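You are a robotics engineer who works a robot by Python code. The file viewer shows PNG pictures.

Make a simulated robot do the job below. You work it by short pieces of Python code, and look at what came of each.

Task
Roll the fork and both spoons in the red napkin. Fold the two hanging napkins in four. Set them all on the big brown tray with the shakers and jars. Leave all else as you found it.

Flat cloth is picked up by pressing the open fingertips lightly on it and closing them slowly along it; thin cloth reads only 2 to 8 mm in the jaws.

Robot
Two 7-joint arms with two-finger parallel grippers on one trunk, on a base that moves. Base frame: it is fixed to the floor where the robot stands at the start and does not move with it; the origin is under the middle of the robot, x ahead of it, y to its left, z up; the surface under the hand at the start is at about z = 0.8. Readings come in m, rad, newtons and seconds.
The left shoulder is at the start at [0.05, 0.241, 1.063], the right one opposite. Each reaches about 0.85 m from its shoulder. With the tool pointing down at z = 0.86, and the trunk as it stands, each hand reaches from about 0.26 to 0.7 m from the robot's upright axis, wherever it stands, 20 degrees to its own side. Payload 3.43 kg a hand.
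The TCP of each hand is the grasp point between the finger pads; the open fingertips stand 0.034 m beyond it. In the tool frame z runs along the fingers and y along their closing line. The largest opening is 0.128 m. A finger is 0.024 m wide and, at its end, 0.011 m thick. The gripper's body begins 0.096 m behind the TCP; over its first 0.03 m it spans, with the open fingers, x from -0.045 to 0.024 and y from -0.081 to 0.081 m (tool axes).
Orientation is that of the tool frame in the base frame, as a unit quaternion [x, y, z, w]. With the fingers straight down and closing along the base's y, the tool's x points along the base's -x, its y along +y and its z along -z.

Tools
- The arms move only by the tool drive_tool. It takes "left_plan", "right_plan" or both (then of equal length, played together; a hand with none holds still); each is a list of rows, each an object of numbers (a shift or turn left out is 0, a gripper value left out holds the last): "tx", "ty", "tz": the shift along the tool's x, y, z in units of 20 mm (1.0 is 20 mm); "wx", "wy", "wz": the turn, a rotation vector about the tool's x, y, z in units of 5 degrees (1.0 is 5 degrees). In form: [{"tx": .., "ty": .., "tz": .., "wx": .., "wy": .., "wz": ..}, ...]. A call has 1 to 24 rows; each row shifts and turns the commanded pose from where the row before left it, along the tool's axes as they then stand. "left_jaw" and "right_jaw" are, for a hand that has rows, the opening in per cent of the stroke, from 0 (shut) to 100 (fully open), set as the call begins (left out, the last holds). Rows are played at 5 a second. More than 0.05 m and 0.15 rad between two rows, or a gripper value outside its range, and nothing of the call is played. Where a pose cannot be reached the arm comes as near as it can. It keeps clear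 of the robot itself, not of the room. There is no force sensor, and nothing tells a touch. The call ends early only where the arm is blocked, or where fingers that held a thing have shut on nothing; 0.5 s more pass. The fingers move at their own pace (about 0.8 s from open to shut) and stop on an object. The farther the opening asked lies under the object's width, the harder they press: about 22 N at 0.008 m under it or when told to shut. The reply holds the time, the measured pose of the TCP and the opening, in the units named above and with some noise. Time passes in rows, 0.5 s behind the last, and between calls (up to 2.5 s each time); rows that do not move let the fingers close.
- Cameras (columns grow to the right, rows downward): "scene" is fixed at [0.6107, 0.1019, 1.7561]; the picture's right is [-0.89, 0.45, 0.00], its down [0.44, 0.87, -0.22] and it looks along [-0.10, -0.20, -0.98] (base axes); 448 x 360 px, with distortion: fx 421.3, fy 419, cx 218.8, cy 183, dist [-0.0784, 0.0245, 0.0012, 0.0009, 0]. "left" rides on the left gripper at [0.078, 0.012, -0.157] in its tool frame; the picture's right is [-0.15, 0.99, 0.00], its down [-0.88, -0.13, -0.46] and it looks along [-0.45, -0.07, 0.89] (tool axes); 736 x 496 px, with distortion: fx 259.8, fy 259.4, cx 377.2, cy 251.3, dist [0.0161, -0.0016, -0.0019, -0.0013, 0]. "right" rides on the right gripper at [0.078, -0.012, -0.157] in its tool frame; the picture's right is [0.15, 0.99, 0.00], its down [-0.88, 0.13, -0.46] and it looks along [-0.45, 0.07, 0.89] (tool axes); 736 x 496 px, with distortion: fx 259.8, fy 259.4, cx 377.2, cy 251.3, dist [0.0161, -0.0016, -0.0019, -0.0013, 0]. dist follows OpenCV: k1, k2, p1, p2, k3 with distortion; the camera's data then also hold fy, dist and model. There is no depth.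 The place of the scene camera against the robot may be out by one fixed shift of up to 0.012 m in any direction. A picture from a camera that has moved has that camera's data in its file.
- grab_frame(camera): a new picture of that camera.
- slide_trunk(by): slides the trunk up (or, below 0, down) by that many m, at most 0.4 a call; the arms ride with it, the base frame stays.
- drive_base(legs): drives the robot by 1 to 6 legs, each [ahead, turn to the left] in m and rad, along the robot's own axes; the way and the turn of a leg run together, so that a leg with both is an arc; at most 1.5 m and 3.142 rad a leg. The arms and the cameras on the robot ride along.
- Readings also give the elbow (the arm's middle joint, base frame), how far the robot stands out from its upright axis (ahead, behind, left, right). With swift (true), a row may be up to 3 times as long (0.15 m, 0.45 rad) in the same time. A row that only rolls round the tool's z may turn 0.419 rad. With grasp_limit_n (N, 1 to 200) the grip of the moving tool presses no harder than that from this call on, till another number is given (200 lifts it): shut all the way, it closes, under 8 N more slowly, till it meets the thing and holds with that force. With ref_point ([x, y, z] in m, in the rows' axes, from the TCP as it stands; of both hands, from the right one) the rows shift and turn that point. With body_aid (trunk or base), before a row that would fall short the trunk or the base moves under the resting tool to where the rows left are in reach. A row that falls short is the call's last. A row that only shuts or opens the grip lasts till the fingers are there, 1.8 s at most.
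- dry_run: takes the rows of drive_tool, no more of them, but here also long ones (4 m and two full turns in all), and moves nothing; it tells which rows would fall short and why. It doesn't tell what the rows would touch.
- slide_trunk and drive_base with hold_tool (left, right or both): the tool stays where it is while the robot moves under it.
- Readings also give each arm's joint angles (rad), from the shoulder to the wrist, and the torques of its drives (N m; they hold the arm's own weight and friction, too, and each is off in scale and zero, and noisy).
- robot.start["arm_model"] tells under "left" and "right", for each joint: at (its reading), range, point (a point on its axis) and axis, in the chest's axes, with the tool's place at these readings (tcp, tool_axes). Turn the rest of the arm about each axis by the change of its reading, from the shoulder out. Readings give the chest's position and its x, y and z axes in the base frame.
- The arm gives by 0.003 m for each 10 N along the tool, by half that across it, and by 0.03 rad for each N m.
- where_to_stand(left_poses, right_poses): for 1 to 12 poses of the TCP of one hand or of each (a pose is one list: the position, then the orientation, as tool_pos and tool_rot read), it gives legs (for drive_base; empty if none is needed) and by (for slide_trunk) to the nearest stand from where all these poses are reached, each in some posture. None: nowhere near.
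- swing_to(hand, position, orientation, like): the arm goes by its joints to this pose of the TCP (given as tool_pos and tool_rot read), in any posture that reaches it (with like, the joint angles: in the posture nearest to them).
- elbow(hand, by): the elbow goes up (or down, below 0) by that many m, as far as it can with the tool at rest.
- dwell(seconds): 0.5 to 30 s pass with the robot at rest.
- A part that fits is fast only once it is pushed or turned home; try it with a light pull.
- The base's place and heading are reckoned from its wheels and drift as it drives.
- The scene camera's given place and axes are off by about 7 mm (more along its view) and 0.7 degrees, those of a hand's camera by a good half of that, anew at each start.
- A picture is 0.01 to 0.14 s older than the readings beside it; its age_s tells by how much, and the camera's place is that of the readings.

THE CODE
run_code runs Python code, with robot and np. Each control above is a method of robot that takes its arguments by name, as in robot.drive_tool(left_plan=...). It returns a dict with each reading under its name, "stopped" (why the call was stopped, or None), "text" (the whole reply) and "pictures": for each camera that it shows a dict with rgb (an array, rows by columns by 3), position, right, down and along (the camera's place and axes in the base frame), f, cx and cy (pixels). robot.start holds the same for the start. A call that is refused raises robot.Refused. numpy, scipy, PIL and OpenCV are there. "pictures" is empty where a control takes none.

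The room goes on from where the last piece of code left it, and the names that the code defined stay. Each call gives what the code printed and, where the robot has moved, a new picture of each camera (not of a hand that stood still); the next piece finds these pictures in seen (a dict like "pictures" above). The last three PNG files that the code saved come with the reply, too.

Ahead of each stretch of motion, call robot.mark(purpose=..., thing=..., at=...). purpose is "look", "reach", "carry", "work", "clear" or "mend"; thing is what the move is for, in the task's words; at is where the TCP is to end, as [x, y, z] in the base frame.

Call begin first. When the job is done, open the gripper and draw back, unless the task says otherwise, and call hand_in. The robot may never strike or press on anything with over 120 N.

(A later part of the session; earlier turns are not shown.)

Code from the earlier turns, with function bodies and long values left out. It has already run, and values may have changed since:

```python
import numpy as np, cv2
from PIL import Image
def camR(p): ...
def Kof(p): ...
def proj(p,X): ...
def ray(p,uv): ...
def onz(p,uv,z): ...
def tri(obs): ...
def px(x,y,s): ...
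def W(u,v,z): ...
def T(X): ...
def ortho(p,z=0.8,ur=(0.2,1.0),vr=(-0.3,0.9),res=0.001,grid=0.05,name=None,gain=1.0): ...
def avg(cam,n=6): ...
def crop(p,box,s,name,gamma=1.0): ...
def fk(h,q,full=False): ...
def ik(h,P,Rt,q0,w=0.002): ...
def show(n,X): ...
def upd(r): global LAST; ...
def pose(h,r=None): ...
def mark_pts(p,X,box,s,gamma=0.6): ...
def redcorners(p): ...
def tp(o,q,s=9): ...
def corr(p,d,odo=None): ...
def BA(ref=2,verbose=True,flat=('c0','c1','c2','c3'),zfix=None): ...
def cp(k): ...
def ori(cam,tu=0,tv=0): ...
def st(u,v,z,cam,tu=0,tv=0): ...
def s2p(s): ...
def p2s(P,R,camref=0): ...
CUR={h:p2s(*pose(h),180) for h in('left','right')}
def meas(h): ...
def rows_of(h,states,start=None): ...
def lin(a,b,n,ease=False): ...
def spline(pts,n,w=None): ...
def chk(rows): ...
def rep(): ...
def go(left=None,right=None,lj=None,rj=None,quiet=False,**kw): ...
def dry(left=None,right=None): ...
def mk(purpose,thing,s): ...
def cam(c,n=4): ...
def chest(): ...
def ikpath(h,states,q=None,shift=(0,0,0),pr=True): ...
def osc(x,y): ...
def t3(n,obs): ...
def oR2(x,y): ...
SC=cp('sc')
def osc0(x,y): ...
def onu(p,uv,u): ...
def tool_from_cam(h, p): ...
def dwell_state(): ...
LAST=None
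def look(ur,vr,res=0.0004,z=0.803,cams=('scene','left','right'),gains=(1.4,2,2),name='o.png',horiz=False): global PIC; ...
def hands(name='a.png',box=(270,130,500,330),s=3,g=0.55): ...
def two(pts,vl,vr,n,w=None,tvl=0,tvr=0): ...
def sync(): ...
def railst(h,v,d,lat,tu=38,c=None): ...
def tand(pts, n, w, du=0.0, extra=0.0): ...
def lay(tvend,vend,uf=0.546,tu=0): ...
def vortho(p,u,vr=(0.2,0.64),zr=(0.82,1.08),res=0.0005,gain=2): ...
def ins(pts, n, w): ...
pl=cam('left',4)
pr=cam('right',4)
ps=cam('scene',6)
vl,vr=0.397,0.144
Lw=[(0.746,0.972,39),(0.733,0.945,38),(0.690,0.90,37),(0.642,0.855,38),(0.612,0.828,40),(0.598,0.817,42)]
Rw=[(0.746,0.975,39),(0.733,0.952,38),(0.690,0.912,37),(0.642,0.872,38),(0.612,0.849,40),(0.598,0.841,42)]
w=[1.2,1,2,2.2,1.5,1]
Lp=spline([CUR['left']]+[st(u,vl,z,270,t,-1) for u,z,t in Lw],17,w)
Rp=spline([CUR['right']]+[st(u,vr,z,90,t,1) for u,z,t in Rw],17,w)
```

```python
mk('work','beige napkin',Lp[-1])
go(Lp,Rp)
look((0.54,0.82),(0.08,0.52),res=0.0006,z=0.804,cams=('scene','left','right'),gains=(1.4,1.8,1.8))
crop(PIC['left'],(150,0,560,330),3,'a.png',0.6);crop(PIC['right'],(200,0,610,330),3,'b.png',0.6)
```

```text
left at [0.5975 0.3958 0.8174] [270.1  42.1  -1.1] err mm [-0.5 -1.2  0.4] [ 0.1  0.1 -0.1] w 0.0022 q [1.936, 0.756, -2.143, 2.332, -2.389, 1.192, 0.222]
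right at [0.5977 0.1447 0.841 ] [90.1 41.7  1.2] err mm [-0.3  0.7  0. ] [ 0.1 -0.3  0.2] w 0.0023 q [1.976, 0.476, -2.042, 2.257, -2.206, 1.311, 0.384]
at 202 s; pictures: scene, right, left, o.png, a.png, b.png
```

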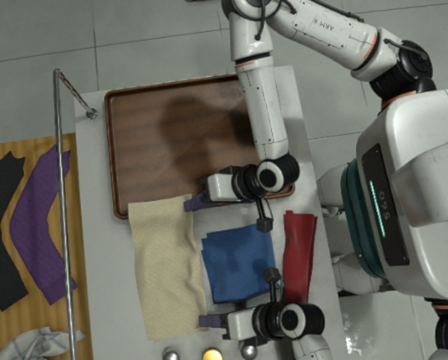

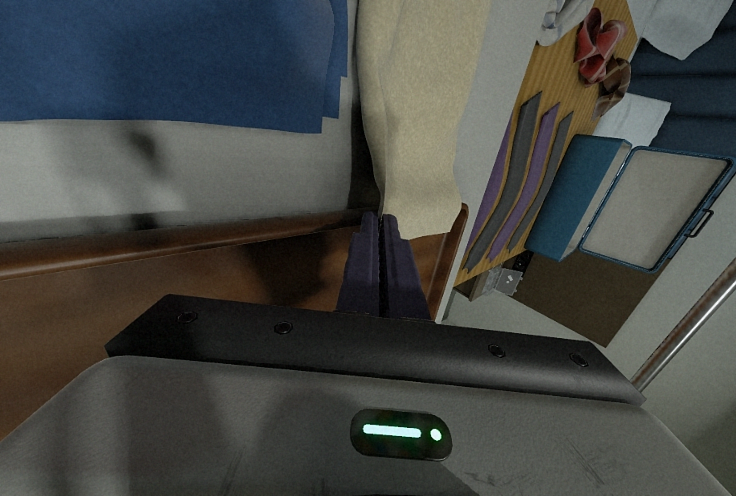

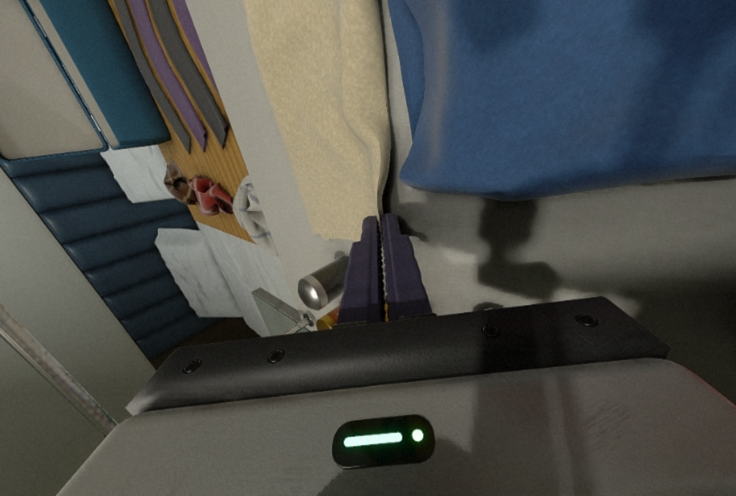

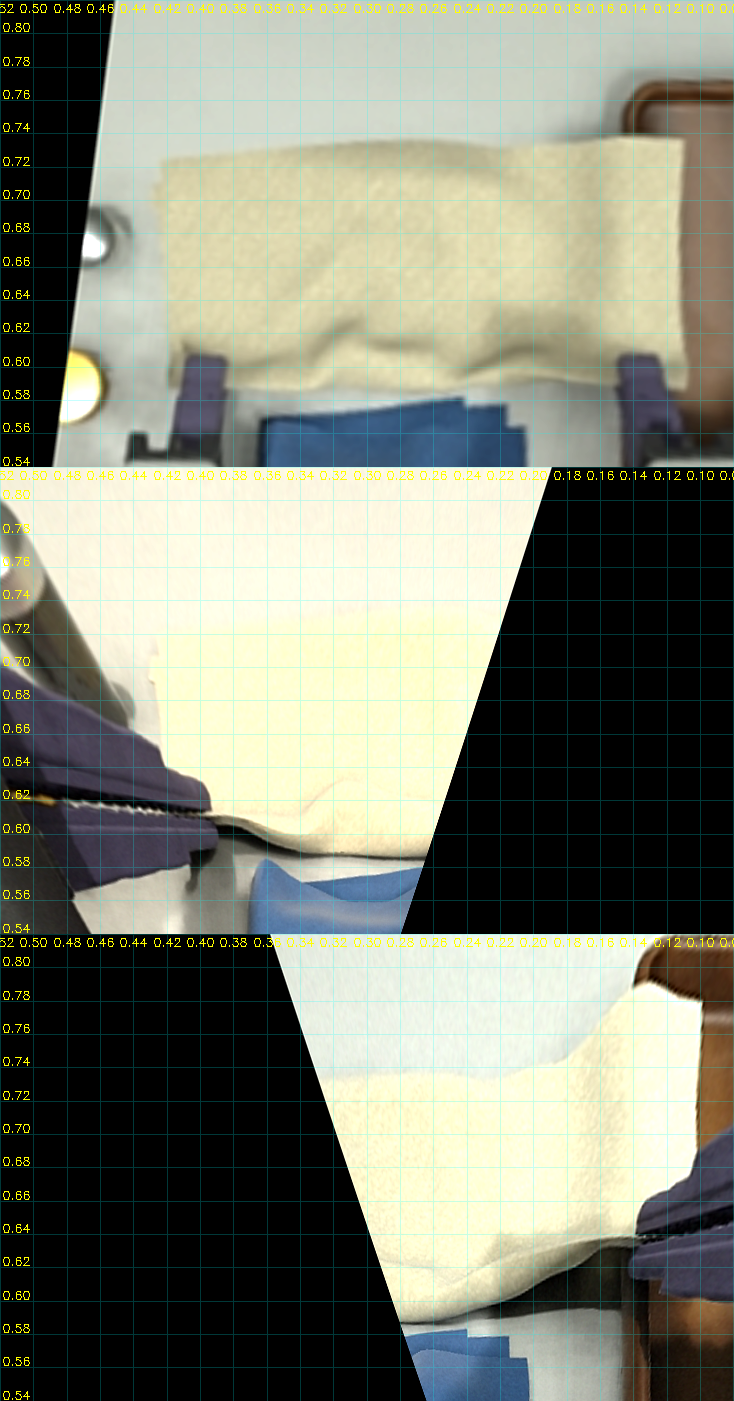

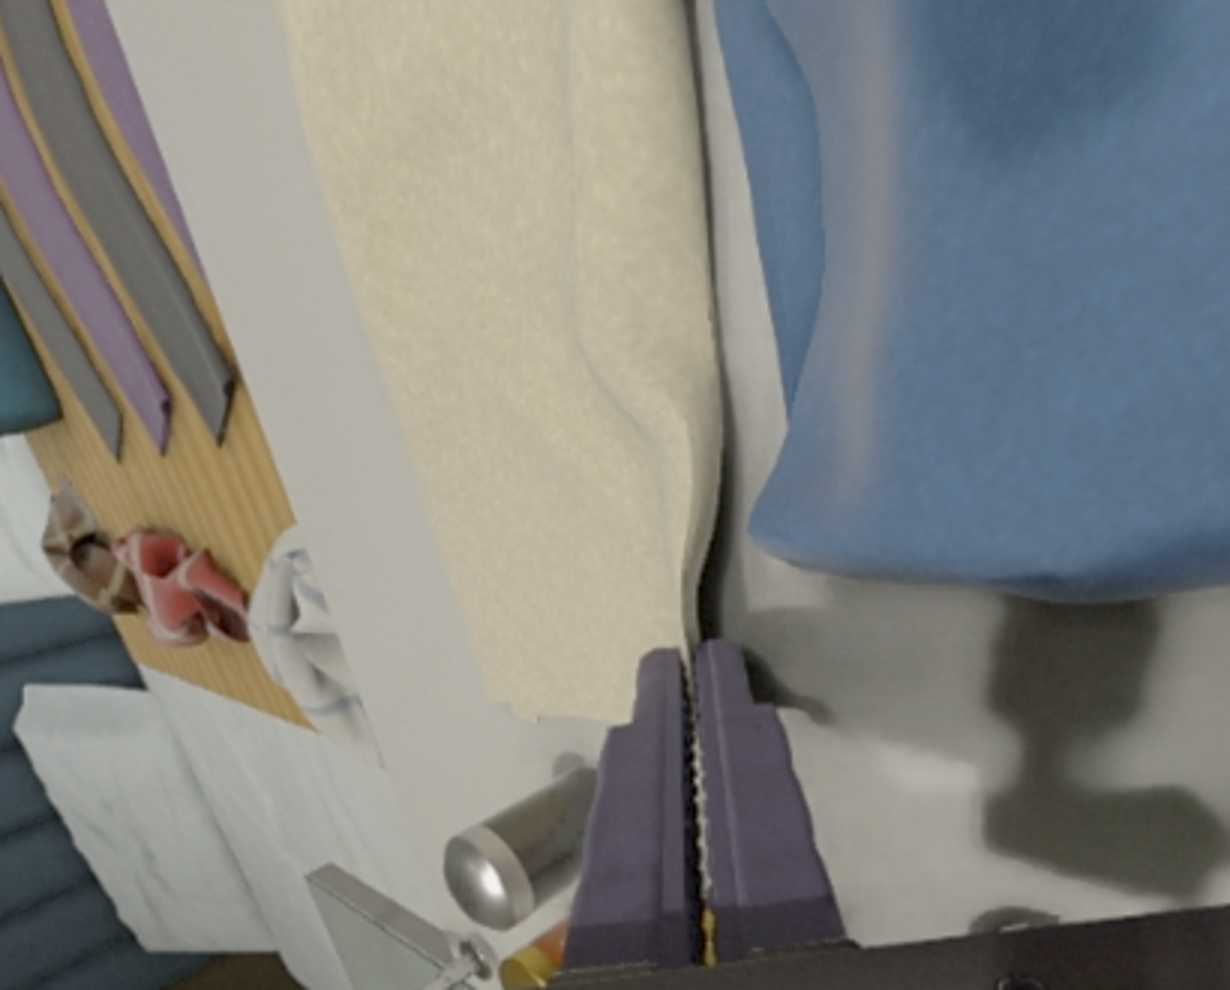

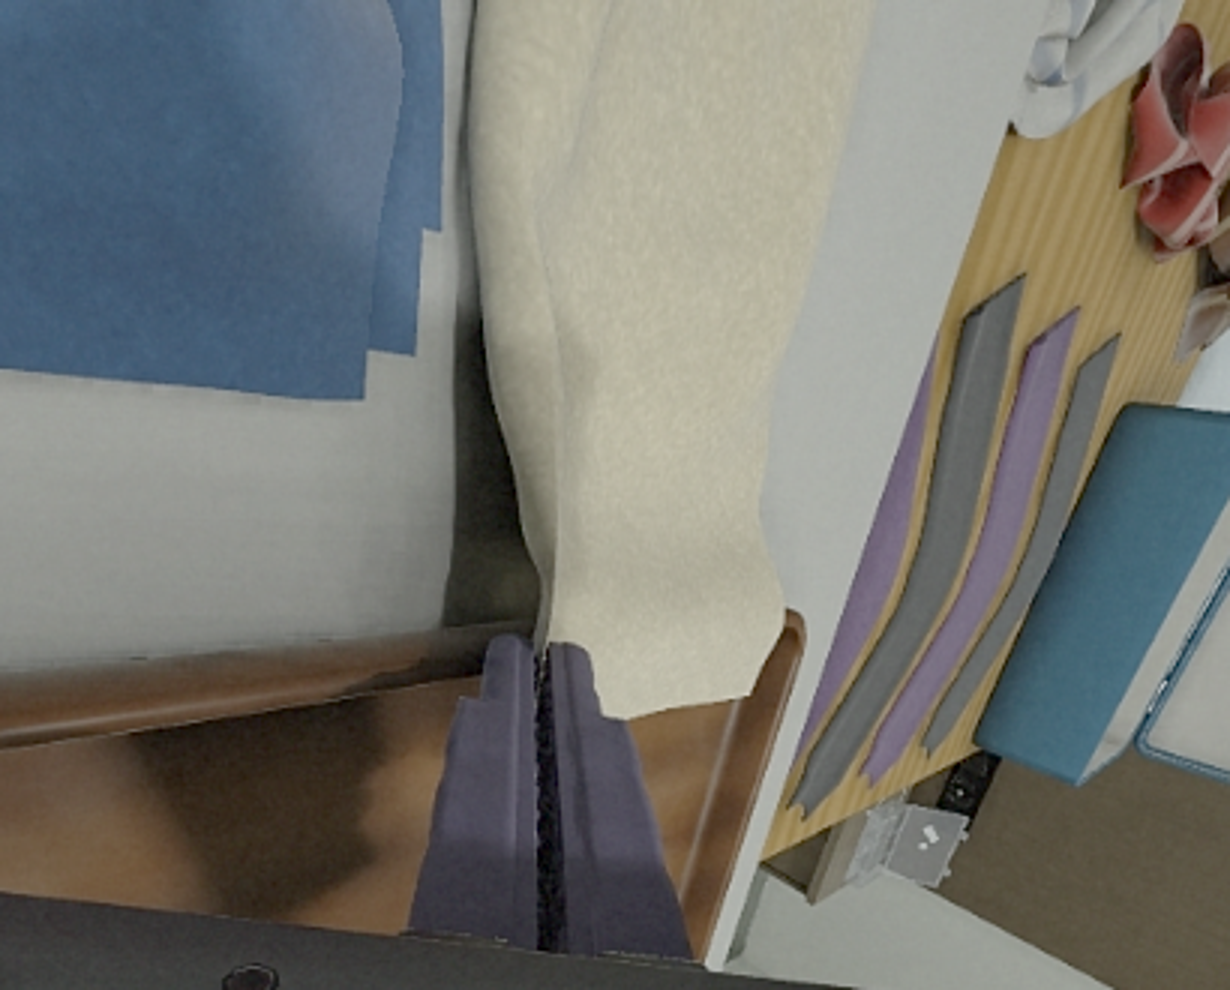

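```python
pl=cam('left',12);pr=cam('right',12);ps=cam('scene',12)
def stretch(p,box,s,name,lo=None,hi=None):
    a=np.array(Image.fromarray(p['rgb']).crop(box)).astype(float)
    lo=np.percentile(a,3) if lo is None else lo;hi=np.percentile(a,99.5) if hi is None else hi
    a=np.clip((a-lo)/(hi-lo),0,1)*255
    Image.fromarray(a.astype(np.uint8)).resize((a.shape[1]*s,a.shape[0]*s),Image.BICUBIC).save(name)
stretch(pl,(280,170,380,260),11,'a.png',90,170)
stretch(ps,(115,185,225,355),7,'s.png',100,190)
stretch(pr,(370,0,510,250),5,'b.png',90,180)
```

```text
at 202 s; pictures: a.png, s.png, b.png
```

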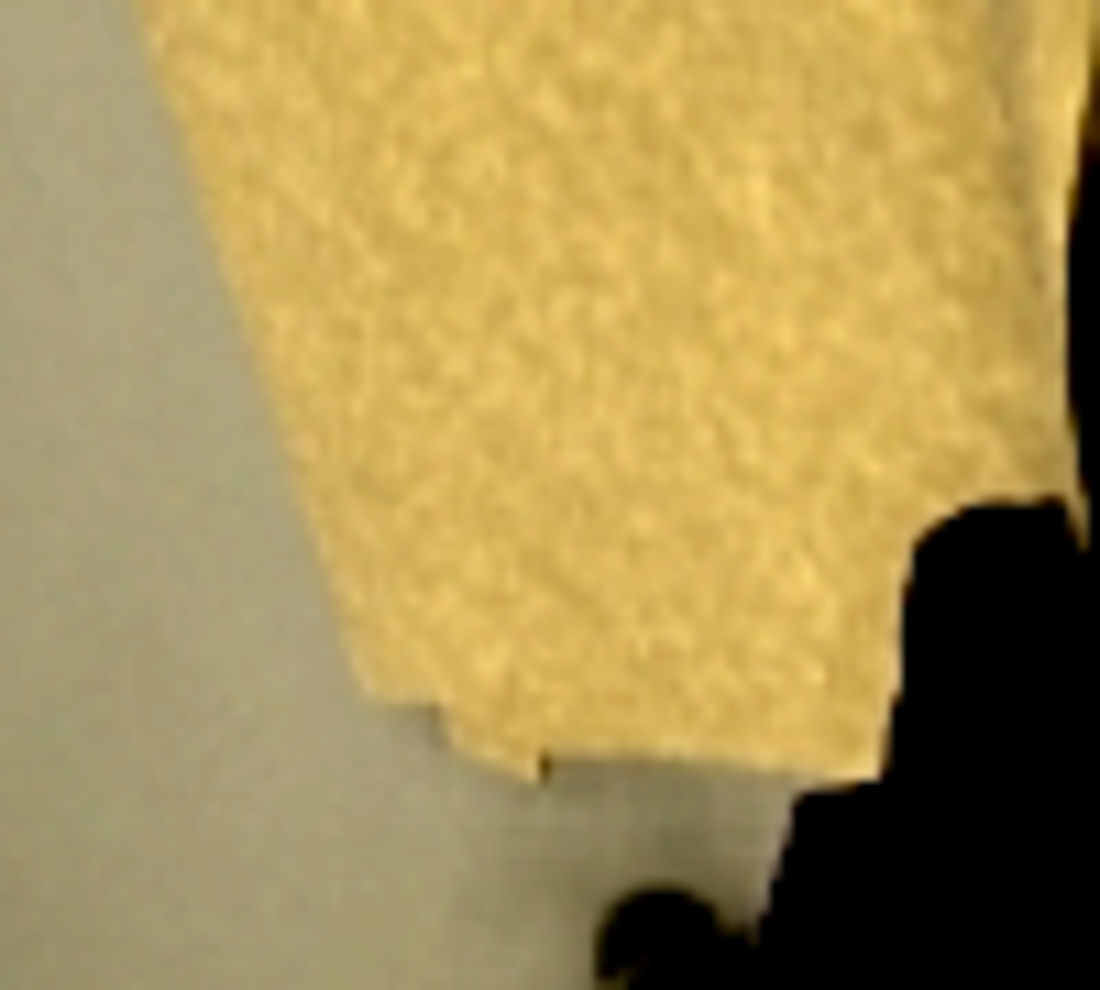

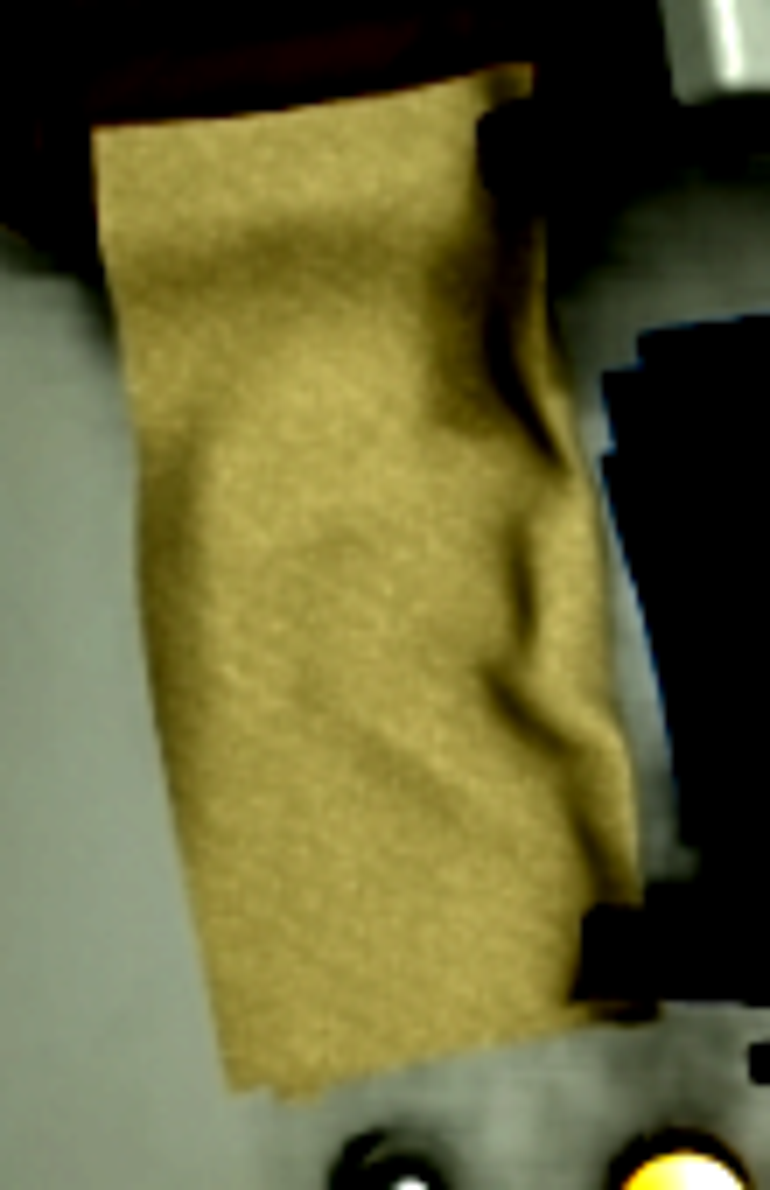

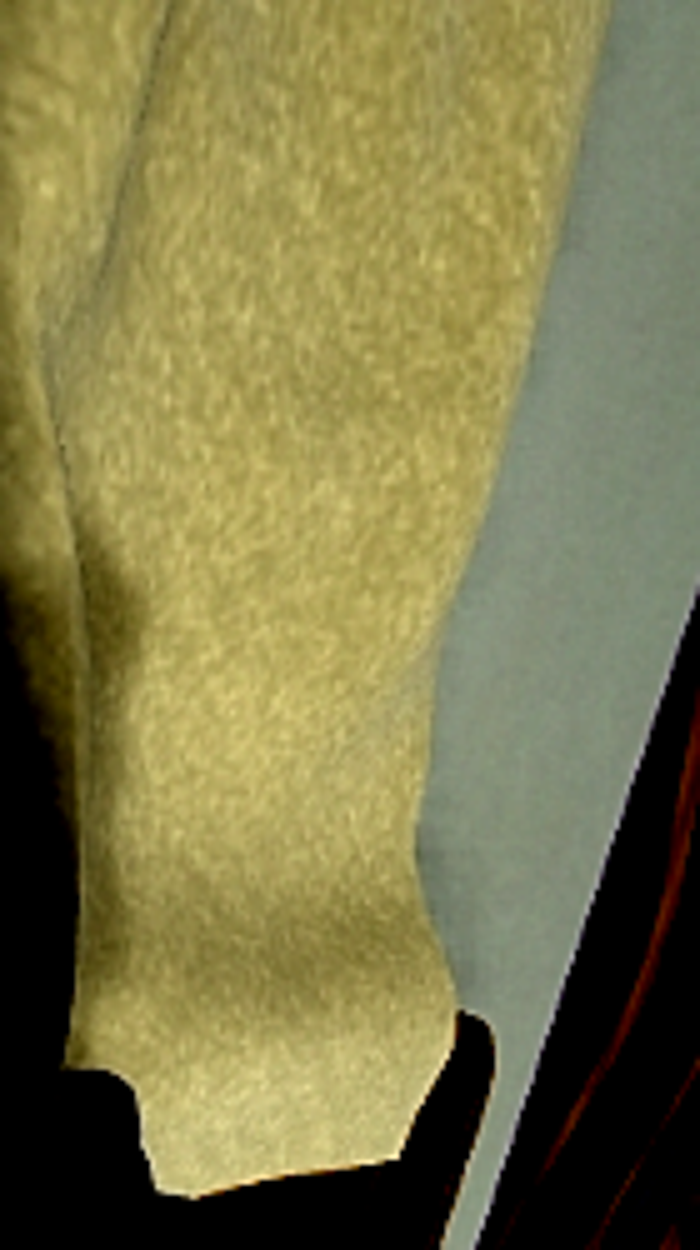

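```python
Lw=[(0.625,0.875,39),(0.69,0.96,35),(0.772,0.992,32)]
Rw=[(0.625,0.885,39),(0.69,0.965,35),(0.772,0.992,32)]
w=[1,1.6,1.5]
Lp=spline([CUR['left']]+[st(u,vl,z,270,t,-1) for u,z,t in Lw],12,w)
Rp=spline([CUR['right']]+[st(u,vr,z,90,t,1) for u,z,t in Rw],12,w)
dry(Lp,Rp)
mk('mend','beige napkin',Lp[-1])
go(Lp,Rp)
pl=cam('left',8);pr=cam('right',8);ps=cam('scene',8)
crop(pl,(330,0,560,270),4,'a.png',0.7);crop(pr,(220,0,450,270),4,'b.png',0.7)
crop(ps,(60,170,180,360),6,'s.png',0.8)
```

```text
every row is in reach
left at [0.7718 0.3956 0.9929] [269.9  32.3  -1.1] err mm [-0.2 -1.4  0.9] [-0.1  0.3 -0.1] w 0.0022 q [2.093, 0.463, -1.904, 1.321, -1.494, 1.196, -0.747]
right at [0.7714 0.1445 0.9922] [90.1 32.1  1. ] err mm [-0.6  0.5  0.2] [0.1 0.1 0. ] w 0.0023 q [2.046, 0.33, -1.817, 1.278, -1.567, 1.281, -0.592]
at 207 s; pictures: scene, right, left, a.png, b.png, s.png
```

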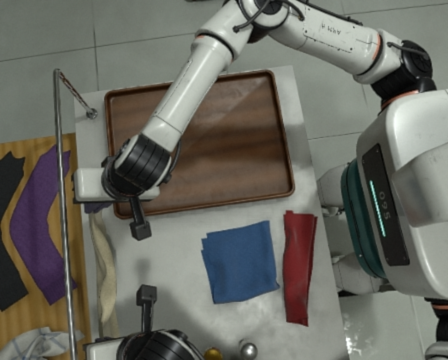

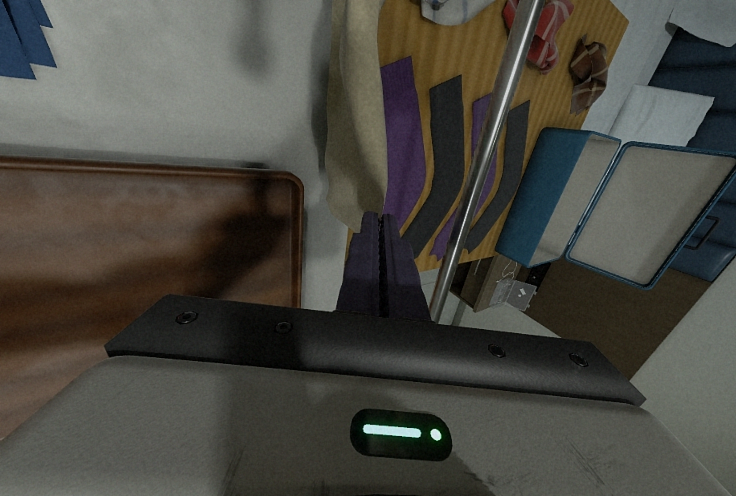

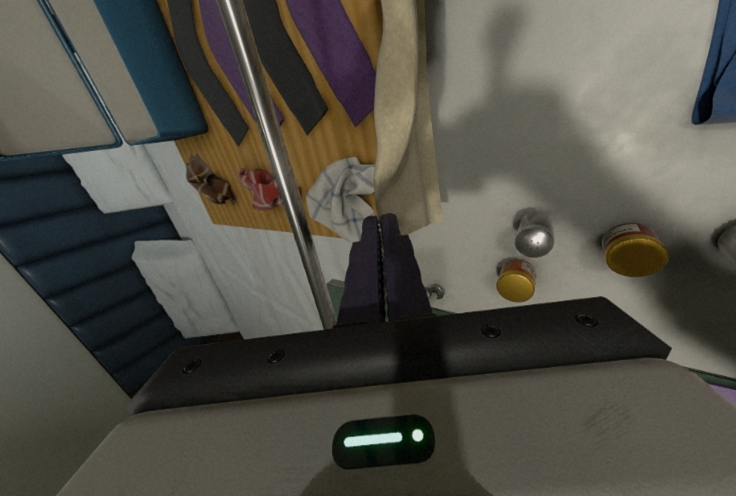

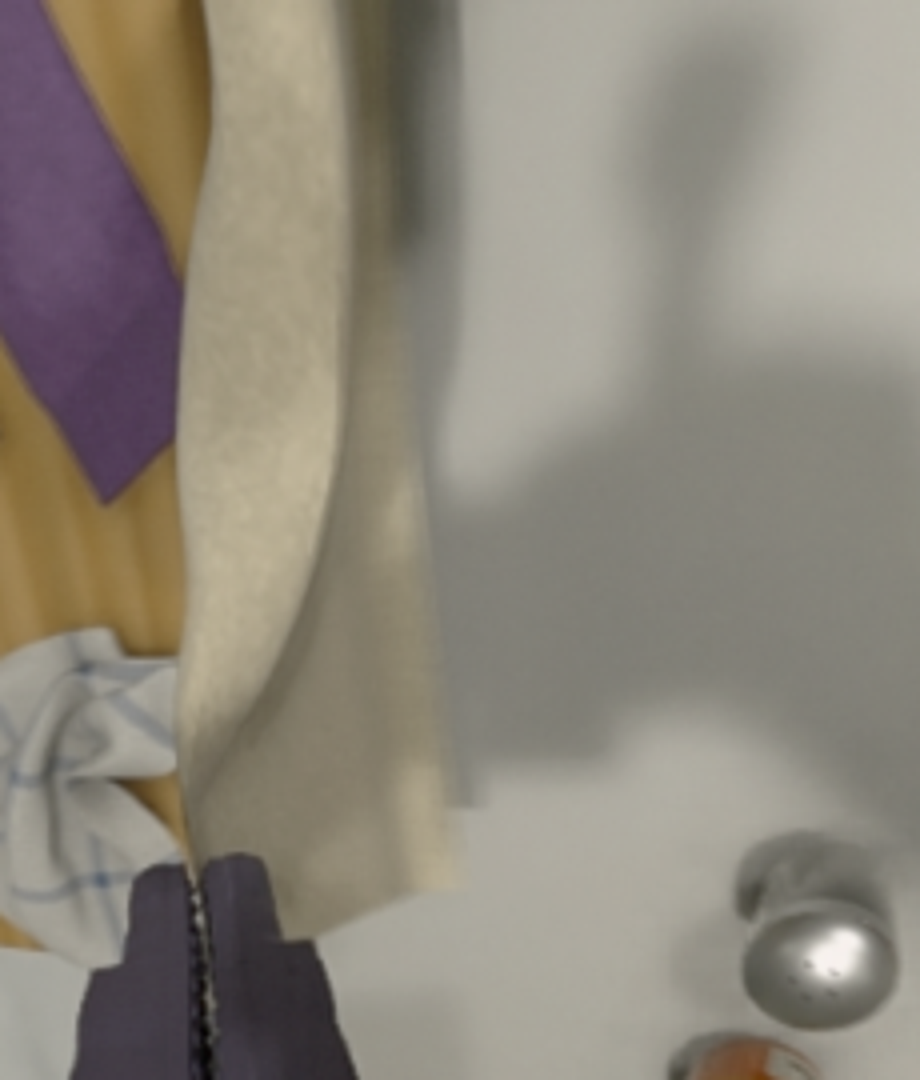

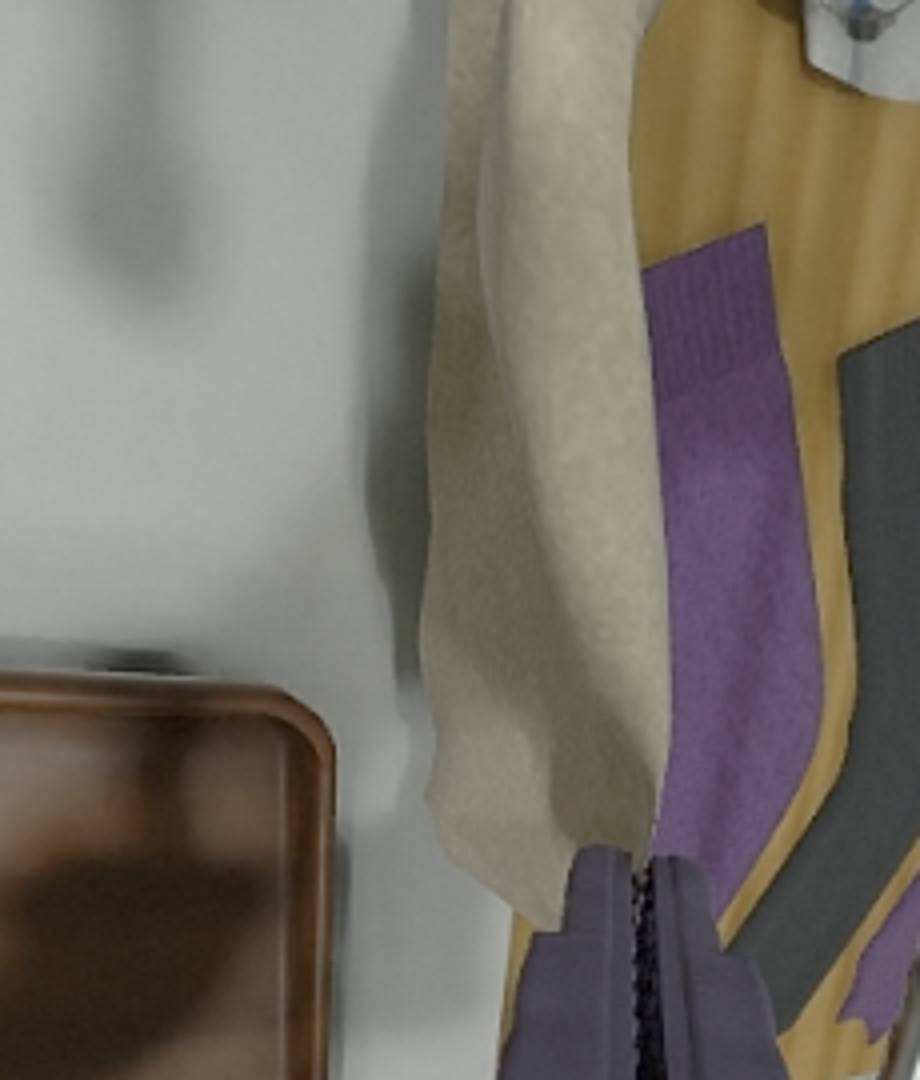

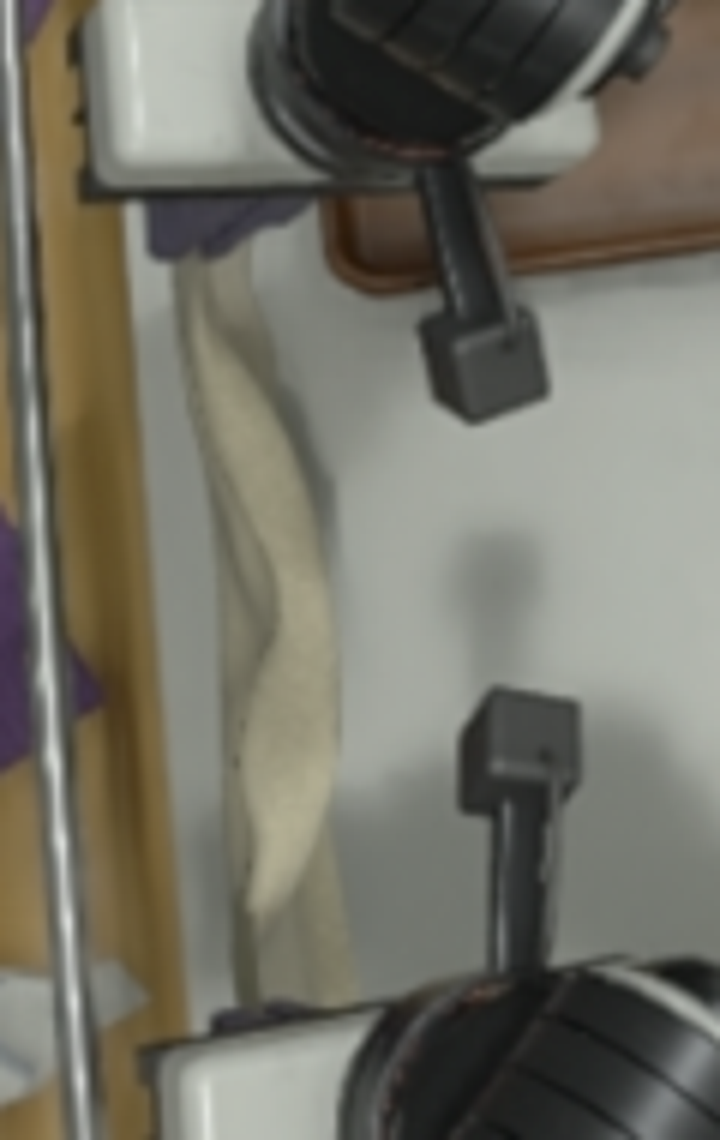

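```python
La=spline([CUR['left'],st(0.79,vl,0.968,270,35,-1),st(0.798,vl,0.949,270,36,-1)],4,[1,1])
Ra=spline([CUR['right'],st(0.79,vr,0.972,90,35,1),st(0.798,vr,0.953,90,36,1)],4,[1,1])
Lw=[(0.76,0.936,36),(0.72,0.921,36),(0.675,0.887,37),(0.635,0.850,39),(0.612,0.828,41),(0.598,0.817,42)]
Rw=[(0.76,0.941,36),(0.72,0.927,36),(0.675,0.897,37),(0.635,0.867,39),(0.612,0.849,41),(0.598,0.841,42)]
w=[1.6,1.4,1.8,1.8,1.3,1]
Lp=La+spline([La[-1]]+[st(u,vl,z,270,t,-1) for u,z,t in Lw],14,w)
Rp=Ra+spline([Ra[-1]]+[st(u,vr,z,90,t,1) for u,z,t in Rw],14,w)
dry(Lp,Rp)
mk('mend','beige napkin',Lp[-1])
go(Lp,Rp)
pl=cam('left',12);pr=cam('right',12);ps=cam('scene',12)
stretch(pl,(280,170,380,260),9,'a.png',90,170)
stretch(ps,(115,185,225,355),6,'s.png',100,190)
look((0.54,0.82),(0.08,0.52),res=0.0006,z=0.804,cams=('scene','left'),gains=(1.3,1.4))
```

```text
every row is in reach
left at [0.5978 0.3958 0.8177] [269.9  42.1  -0.9] err mm [-0.2 -1.2  0.7] [-0.1  0.1  0.1] w 0.0022 q [1.948, 0.744, -2.157, 2.332, -2.388, 1.19, 0.232]
right at [0.5975 0.1444 0.8409] [90.3 41.9  1.3] err mm [-0.5  0.4 -0.1] [ 0.3 -0.1  0.3] w 0.0023 q [1.993, 0.469, -2.061, 2.26, -2.208, 1.299, 0.396]
at 211 s; pictures: scene, right, left, a.png, s.png, o.png
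```

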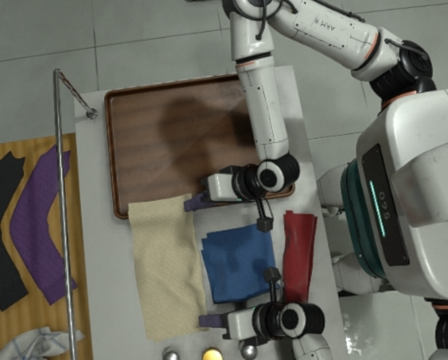

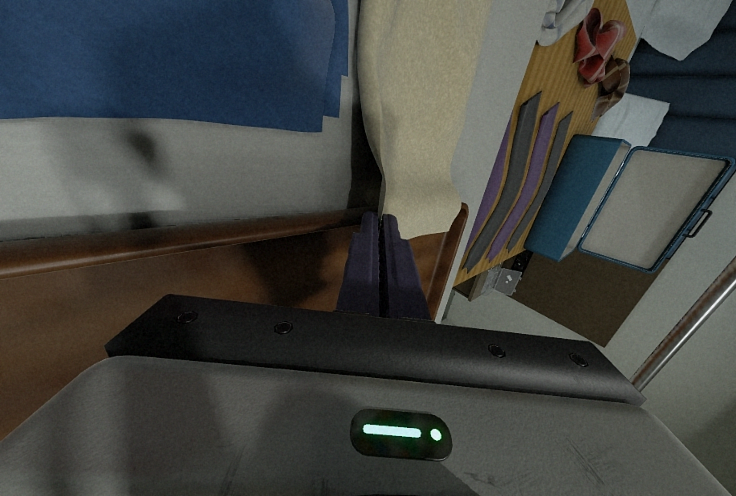

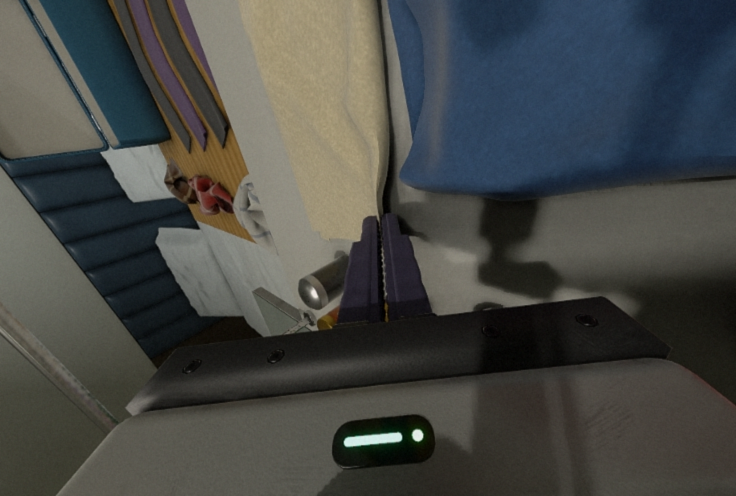

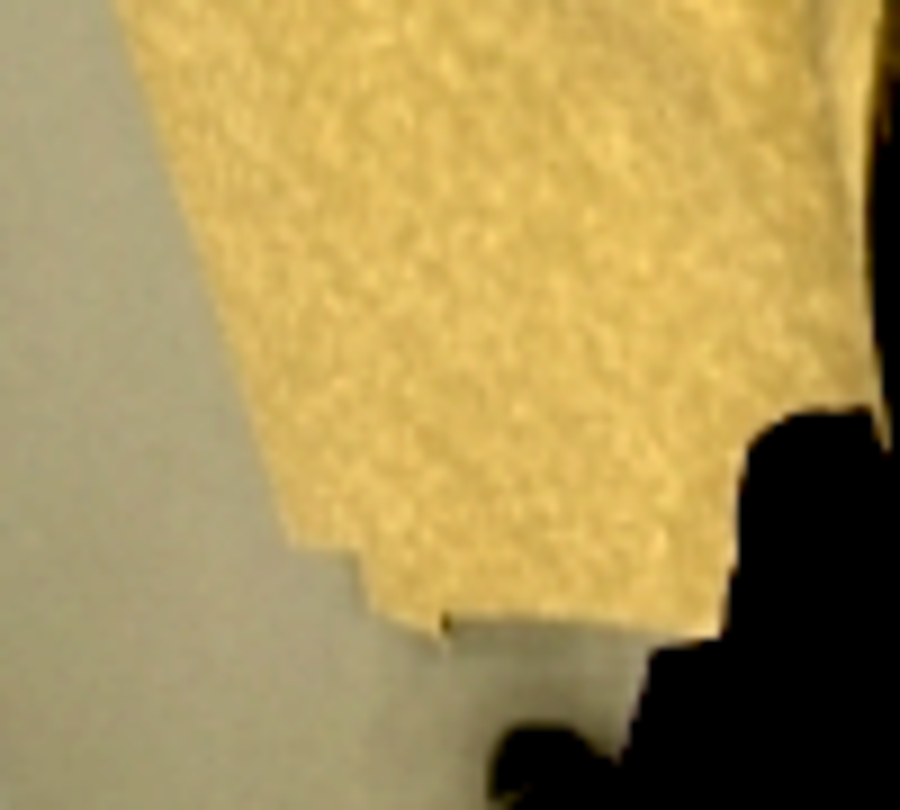

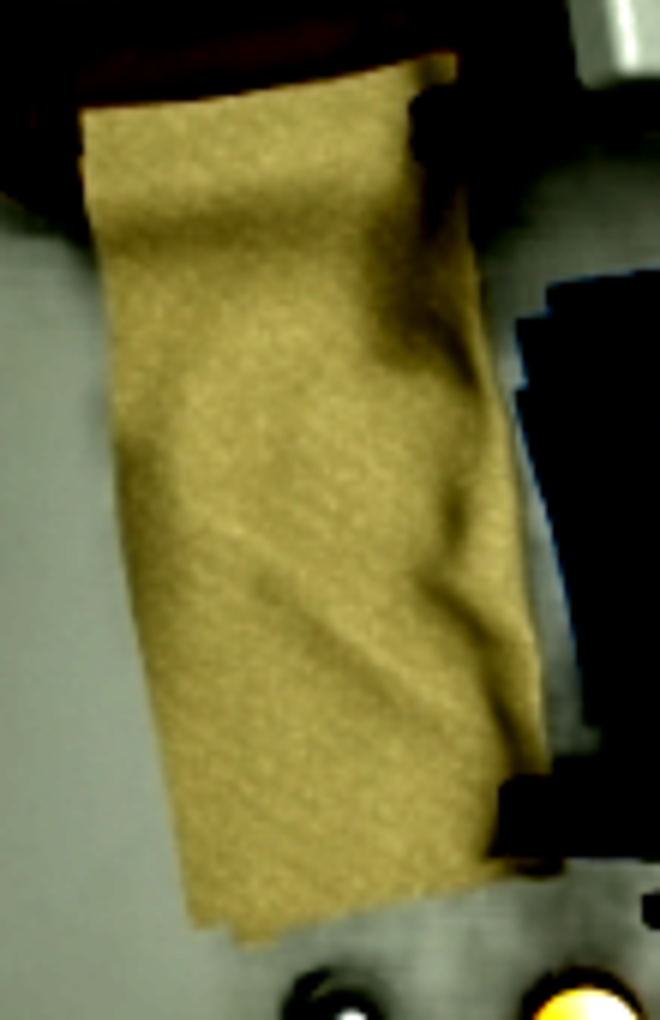

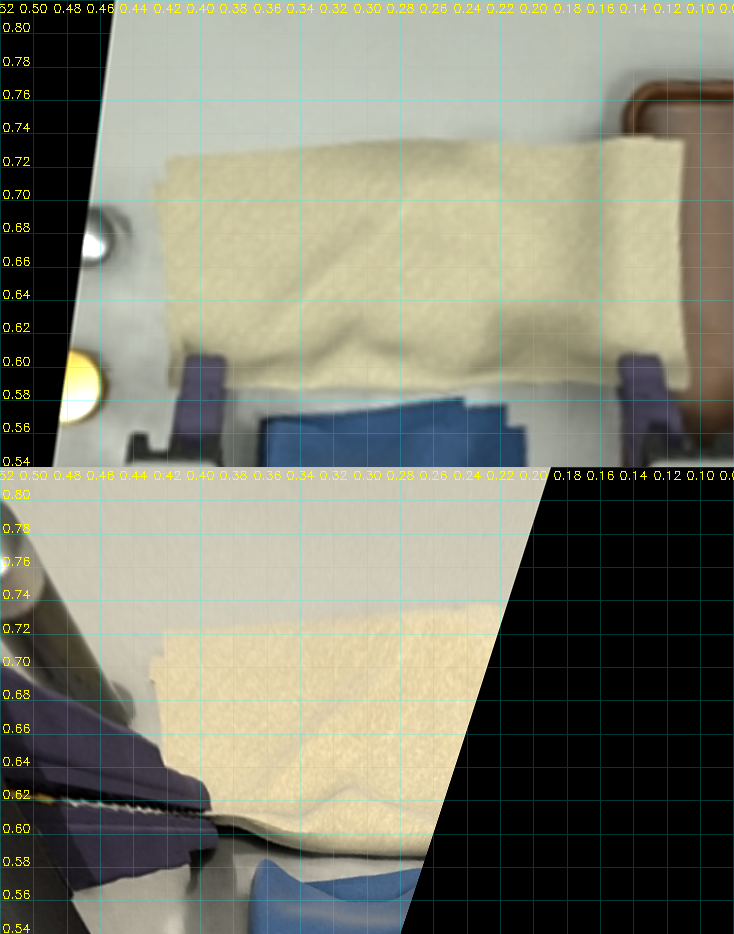

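```python
def camrail(s,h='left'):
    # smallest distance from the camera housing (box) to the rail axis
    P,R=s2p(s);sy=0.012 if h=='left' else -0.012
    pts=[P+R@np.array([x,sy+y,z]) for x in(0.06,0.10) for y in(-0.02,0.02) for z in(-0.15,-0.165,-0.18,-0.195)]
    pts=np.array([T(p) for p in pts]);return np.min(np.hypot(pts[:,0]-0.805,pts[:,2]-1.0405))-0.006
L0,R0=CUR['left'].copy(),CUR['right'].copy()
La=lin(L0,L0+[-0.012,0,0.001,0,0,0],2)+lin(L0+[-0.012,0,0.001,0,0,0],L0+[-0.036,0,0.016,0,0,0],2)
Ra=lin(R0,R0+[-0.012,0,0.002,0,0,0],2)+lin(R0+[-0.012,0,0.002,0,0,0],R0+[-0.036,0,0.016,0,0,0],2)
VM=0.272
Lb=spline([La[-1],st(0.575,0.395,0.90,285,34,0),st(0.68,0.345,0.915,340,14,0),st(0.712,VM,0.862,360,8,0)],16,[1,2.6,1.4])
Rb=spline([Ra[-1],st(0.555,0.15,0.905,105,34,0),st(0.565,0.205,0.915,160,14,0),st(0.599,VM,0.862,180,8,0)],16,[1,2.6,1.4])
dry(La+Lb,Ra+Rb)
print([round(camrail(s),3) for s in Lb],camrail(st(0.712,VM,0.83,360,8,0)),camrail(st(0.712,VM,0.801,360,8,0)))
chk(rows_of('left',La+Lb));chk(rows_of('right',Ra+Rb))
def boxpts(s,h):
    P,R=s2p(s);sy=0.012 if h=='left' else -0.012
    g=[[x,y,z] for x in np.linspace(-0.045,0.03,4) for y in np.linspace(-0.081,0.081,7) for z in(-0.096,-0.13,-0.16)]
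    g+=[[x,sy+y,z] for x in(0.04,0.06,0.10) for y in(-0.02,0.02) for z in(-0.15,-0.195)]
    g+=[[0.052*np.cos(a),0.052*np.sin(a),z] for a in np.arange(12)*np.pi/6 for z in(-0.19,-0.235,-0.28)]
    g+=[[x,y,z] for x in(-0.012,0.012) for y in(-0.035,0.035) for z in(0.034,-0.03)]
    return P+np.array(g)@R.T
def gap(a,b):
    A,B=boxpts(a,'left'),boxpts(b,'right');return np.min(np.linalg.norm(A[:,None]-B[None],axis=2))
print([round(gap(a,b),3) for a,b in zip(Lb,Rb)])
```

```text
every row is in reach
[np.float64(0.341), np.float64(0.323), np.float64(0.304), np.float64(0.284), np.float64(0.259), np.float64(0.231), np.float64(0.202), np.float64(0.174), np.float64(0.149), np.float64(0.126), np.float64(0.109), np.float64(0.095), np.float64(0.079), np.float64(0.06), np.float64(0.04), np.float64(0.02)] 0.015673970536657172 0.01987115612764727
[np.float64(0.059), np.float64(0.049), np.float64(0.05), np.float64(0.065), np.float64(0.069), np.float64(0.057), np.float64(0.067), np.float64(0.04), np.float64(0.037), np.float64(0.033), np.float64(0.018), np.float64(0.007), np.float64(0.01), np.float64(0.015), np.float64(0.022), np.float64(0.018)]
at 211 s; pictures: scene
```

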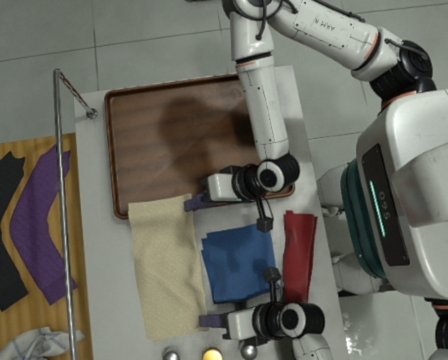

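```python
Lb=spline([La[-1],st(0.575,0.397,0.89,284,35,0),st(0.69,0.36,0.91,352,15,0),st(0.712,VM,0.86,360,8,0)],17,[1,3.2,1.5])
Rb=spline([Ra[-1],st(0.555,0.145,0.90,104,35,0),st(0.56,0.195,0.91,172,15,0),st(0.599,VM,0.86,180,8,0)],17,[1,3.2,1.5])
g=[round(float(gap(a,b)),3) for a,b in zip(Lb,Rb)];print(g,[round(float(camrail(s)),3) for s in Lb])
dry(La+Lb,Ra+Rb);chk(rows_of('left',La+Lb));chk(rows_of('right',Ra+Rb))
assert min(g)>=0.014
mk('clear','beige napkin',La[-1])
go([L0],[R0],lj=14,rj=14,quiet=True)
go(La,Ra,quiet=True)
look((0.54,0.82),(0.08,0.52),res=0.0006,z=0.804,cams=('scene',),gains=(1.3,))
hands('a.png',box=(250,60,520,300),s=3,g=0.6)
```

```text
[0.06, 0.053, 0.056, 0.074, 0.08, 0.075, 0.078, 0.063, 0.067, 0.062, 0.048, 0.029, 0.02, 0.029, 0.029, 0.025, 0.018] [0.341, 0.322, 0.304, 0.282, 0.256, 0.229, 0.201, 0.174, 0.15, 0.129, 0.112, 0.098, 0.087, 0.073, 0.056, 0.037, 0.019]
every row is in reach
Traceback (most recent call last):
  File "code99", line 4, in <module>
    dry(La+Lb,Ra+Rb);chk(rows_of('left',La+Lb));chk(rows_of('right',Ra+Rb))
                     ~~~^^^^^^^^^^^^^^^^^^^^^^^
  File "code11", line 36, in chk
    assert a<=0.05 and b<=0.15,(a,b)
           ^^^^^^^^^^^^^^^^^^^
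AssertionError: (np.float64(0.016003442932808875), np.float64(0.15640560310247514))
at 211 s; pictures: scene
```

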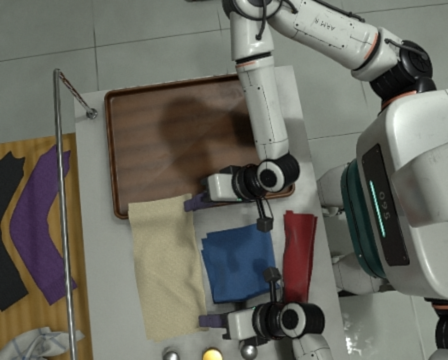

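```python
Lb=spline([La[-1],st(0.575,0.397,0.89,284,35,0),st(0.69,0.36,0.91,352,15,0),st(0.712,VM,0.86,360,8,0)],19,[1,3.2,1.5])
Rb=spline([Ra[-1],st(0.555,0.145,0.90,104,35,0),st(0.56,0.195,0.91,172,15,0),st(0.599,VM,0.86,180,8,0)],19,[1,3.2,1.5])
chk(rows_of('left',La+Lb));chk(rows_of('right',Ra+Rb))
mk('clear','beige napkin',La[-1])
go([L0],[R0],lj=14,rj=14,quiet=True)
go(La,Ra)
look((0.54,0.82),(0.08,0.52),res=0.0006,z=0.804,cams=('scene',),gains=(1.3,))
hands('a.png',box=(250,60,520,300),s=3,g=0.6)
```

```text
left at [0.5618 0.3958 0.8343] [269.9  42.1  -0.9] err mm [-0.2 -1.2  1.3] [-0.1  0.1  0.1] w 0.0142 q [2.004, 0.77, -2.145, 2.464, -2.354, 1.267, 0.283]
right at [0.5613 0.1437 0.8556] [90.2 41.8  1.3] err mm [-0.7 -0.3 -1.4] [ 0.2 -0.2  0.3] w 0.0143 q [2.028, 0.468, -2.011, 2.375, -2.155, 1.379, 0.466]
at 214 s; pictures: scene, right, left, o.png, a.png
```

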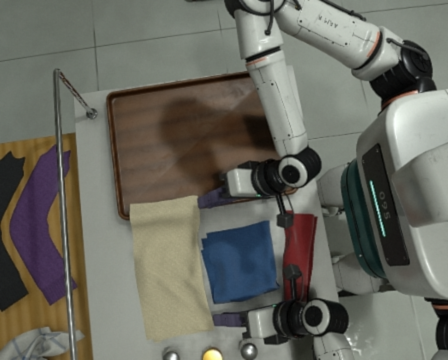

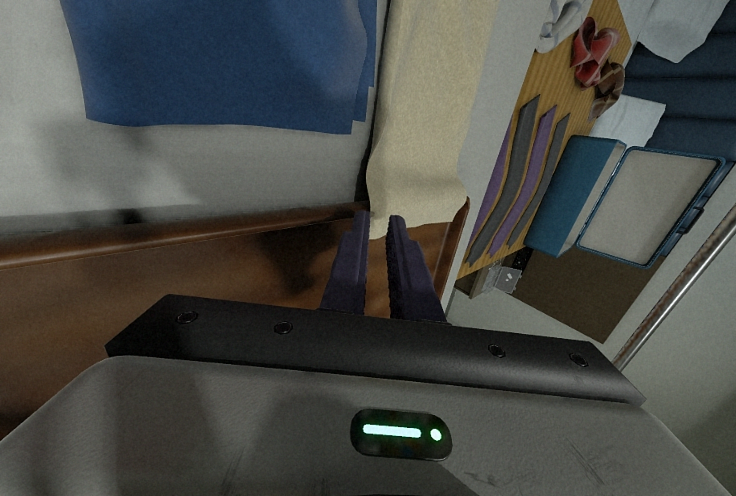

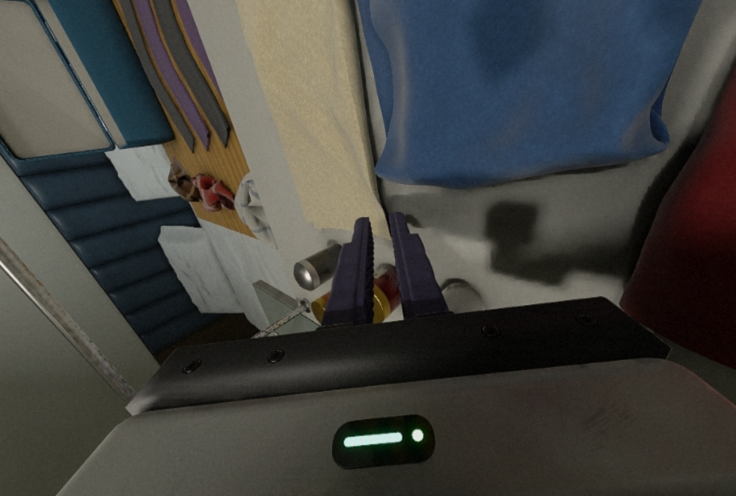

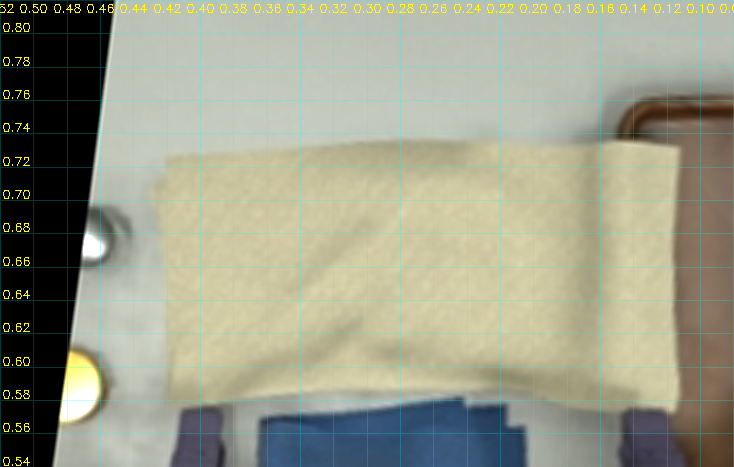

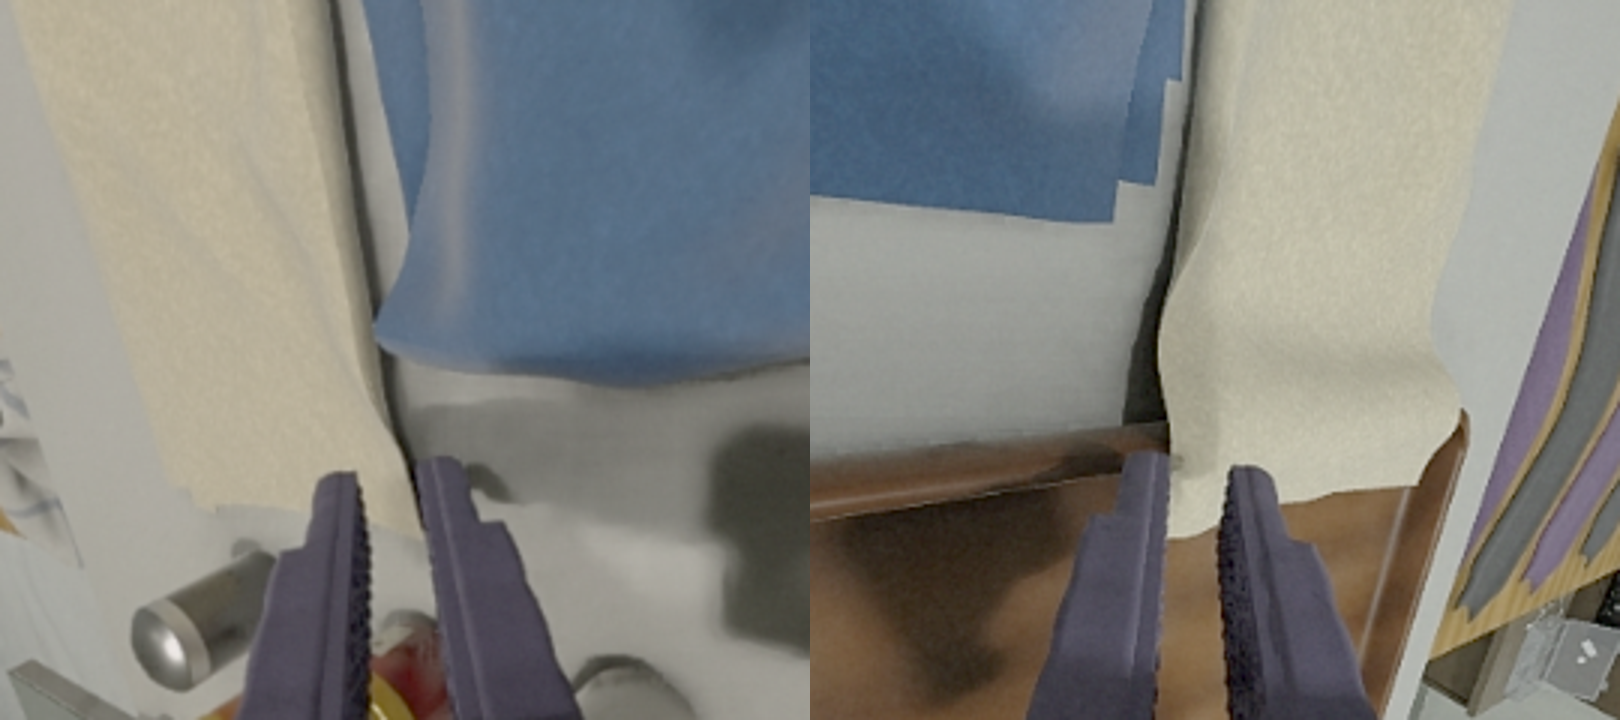

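```python
ps=cam('scene',8)
a=ortho(SC,z=0.824,ur=(0.3,0.82),vr=(-0.22,0.2),res=0.0007,grid=0.02,gain=1.4);b=ortho(ps,z=0.824,ur=(0.3,0.82),vr=(-0.22,0.2),res=0.0007,grid=0.02,gain=1.4)
Image.fromarray(np.hstack([a,b])).save('o.png')
print(LAST['right_joint torques'])
```

```text
[10.06, -0.16, 4.72, -1.32, -0.79, 0.45, 0.02]
at 214 s; pictures: o.png
```

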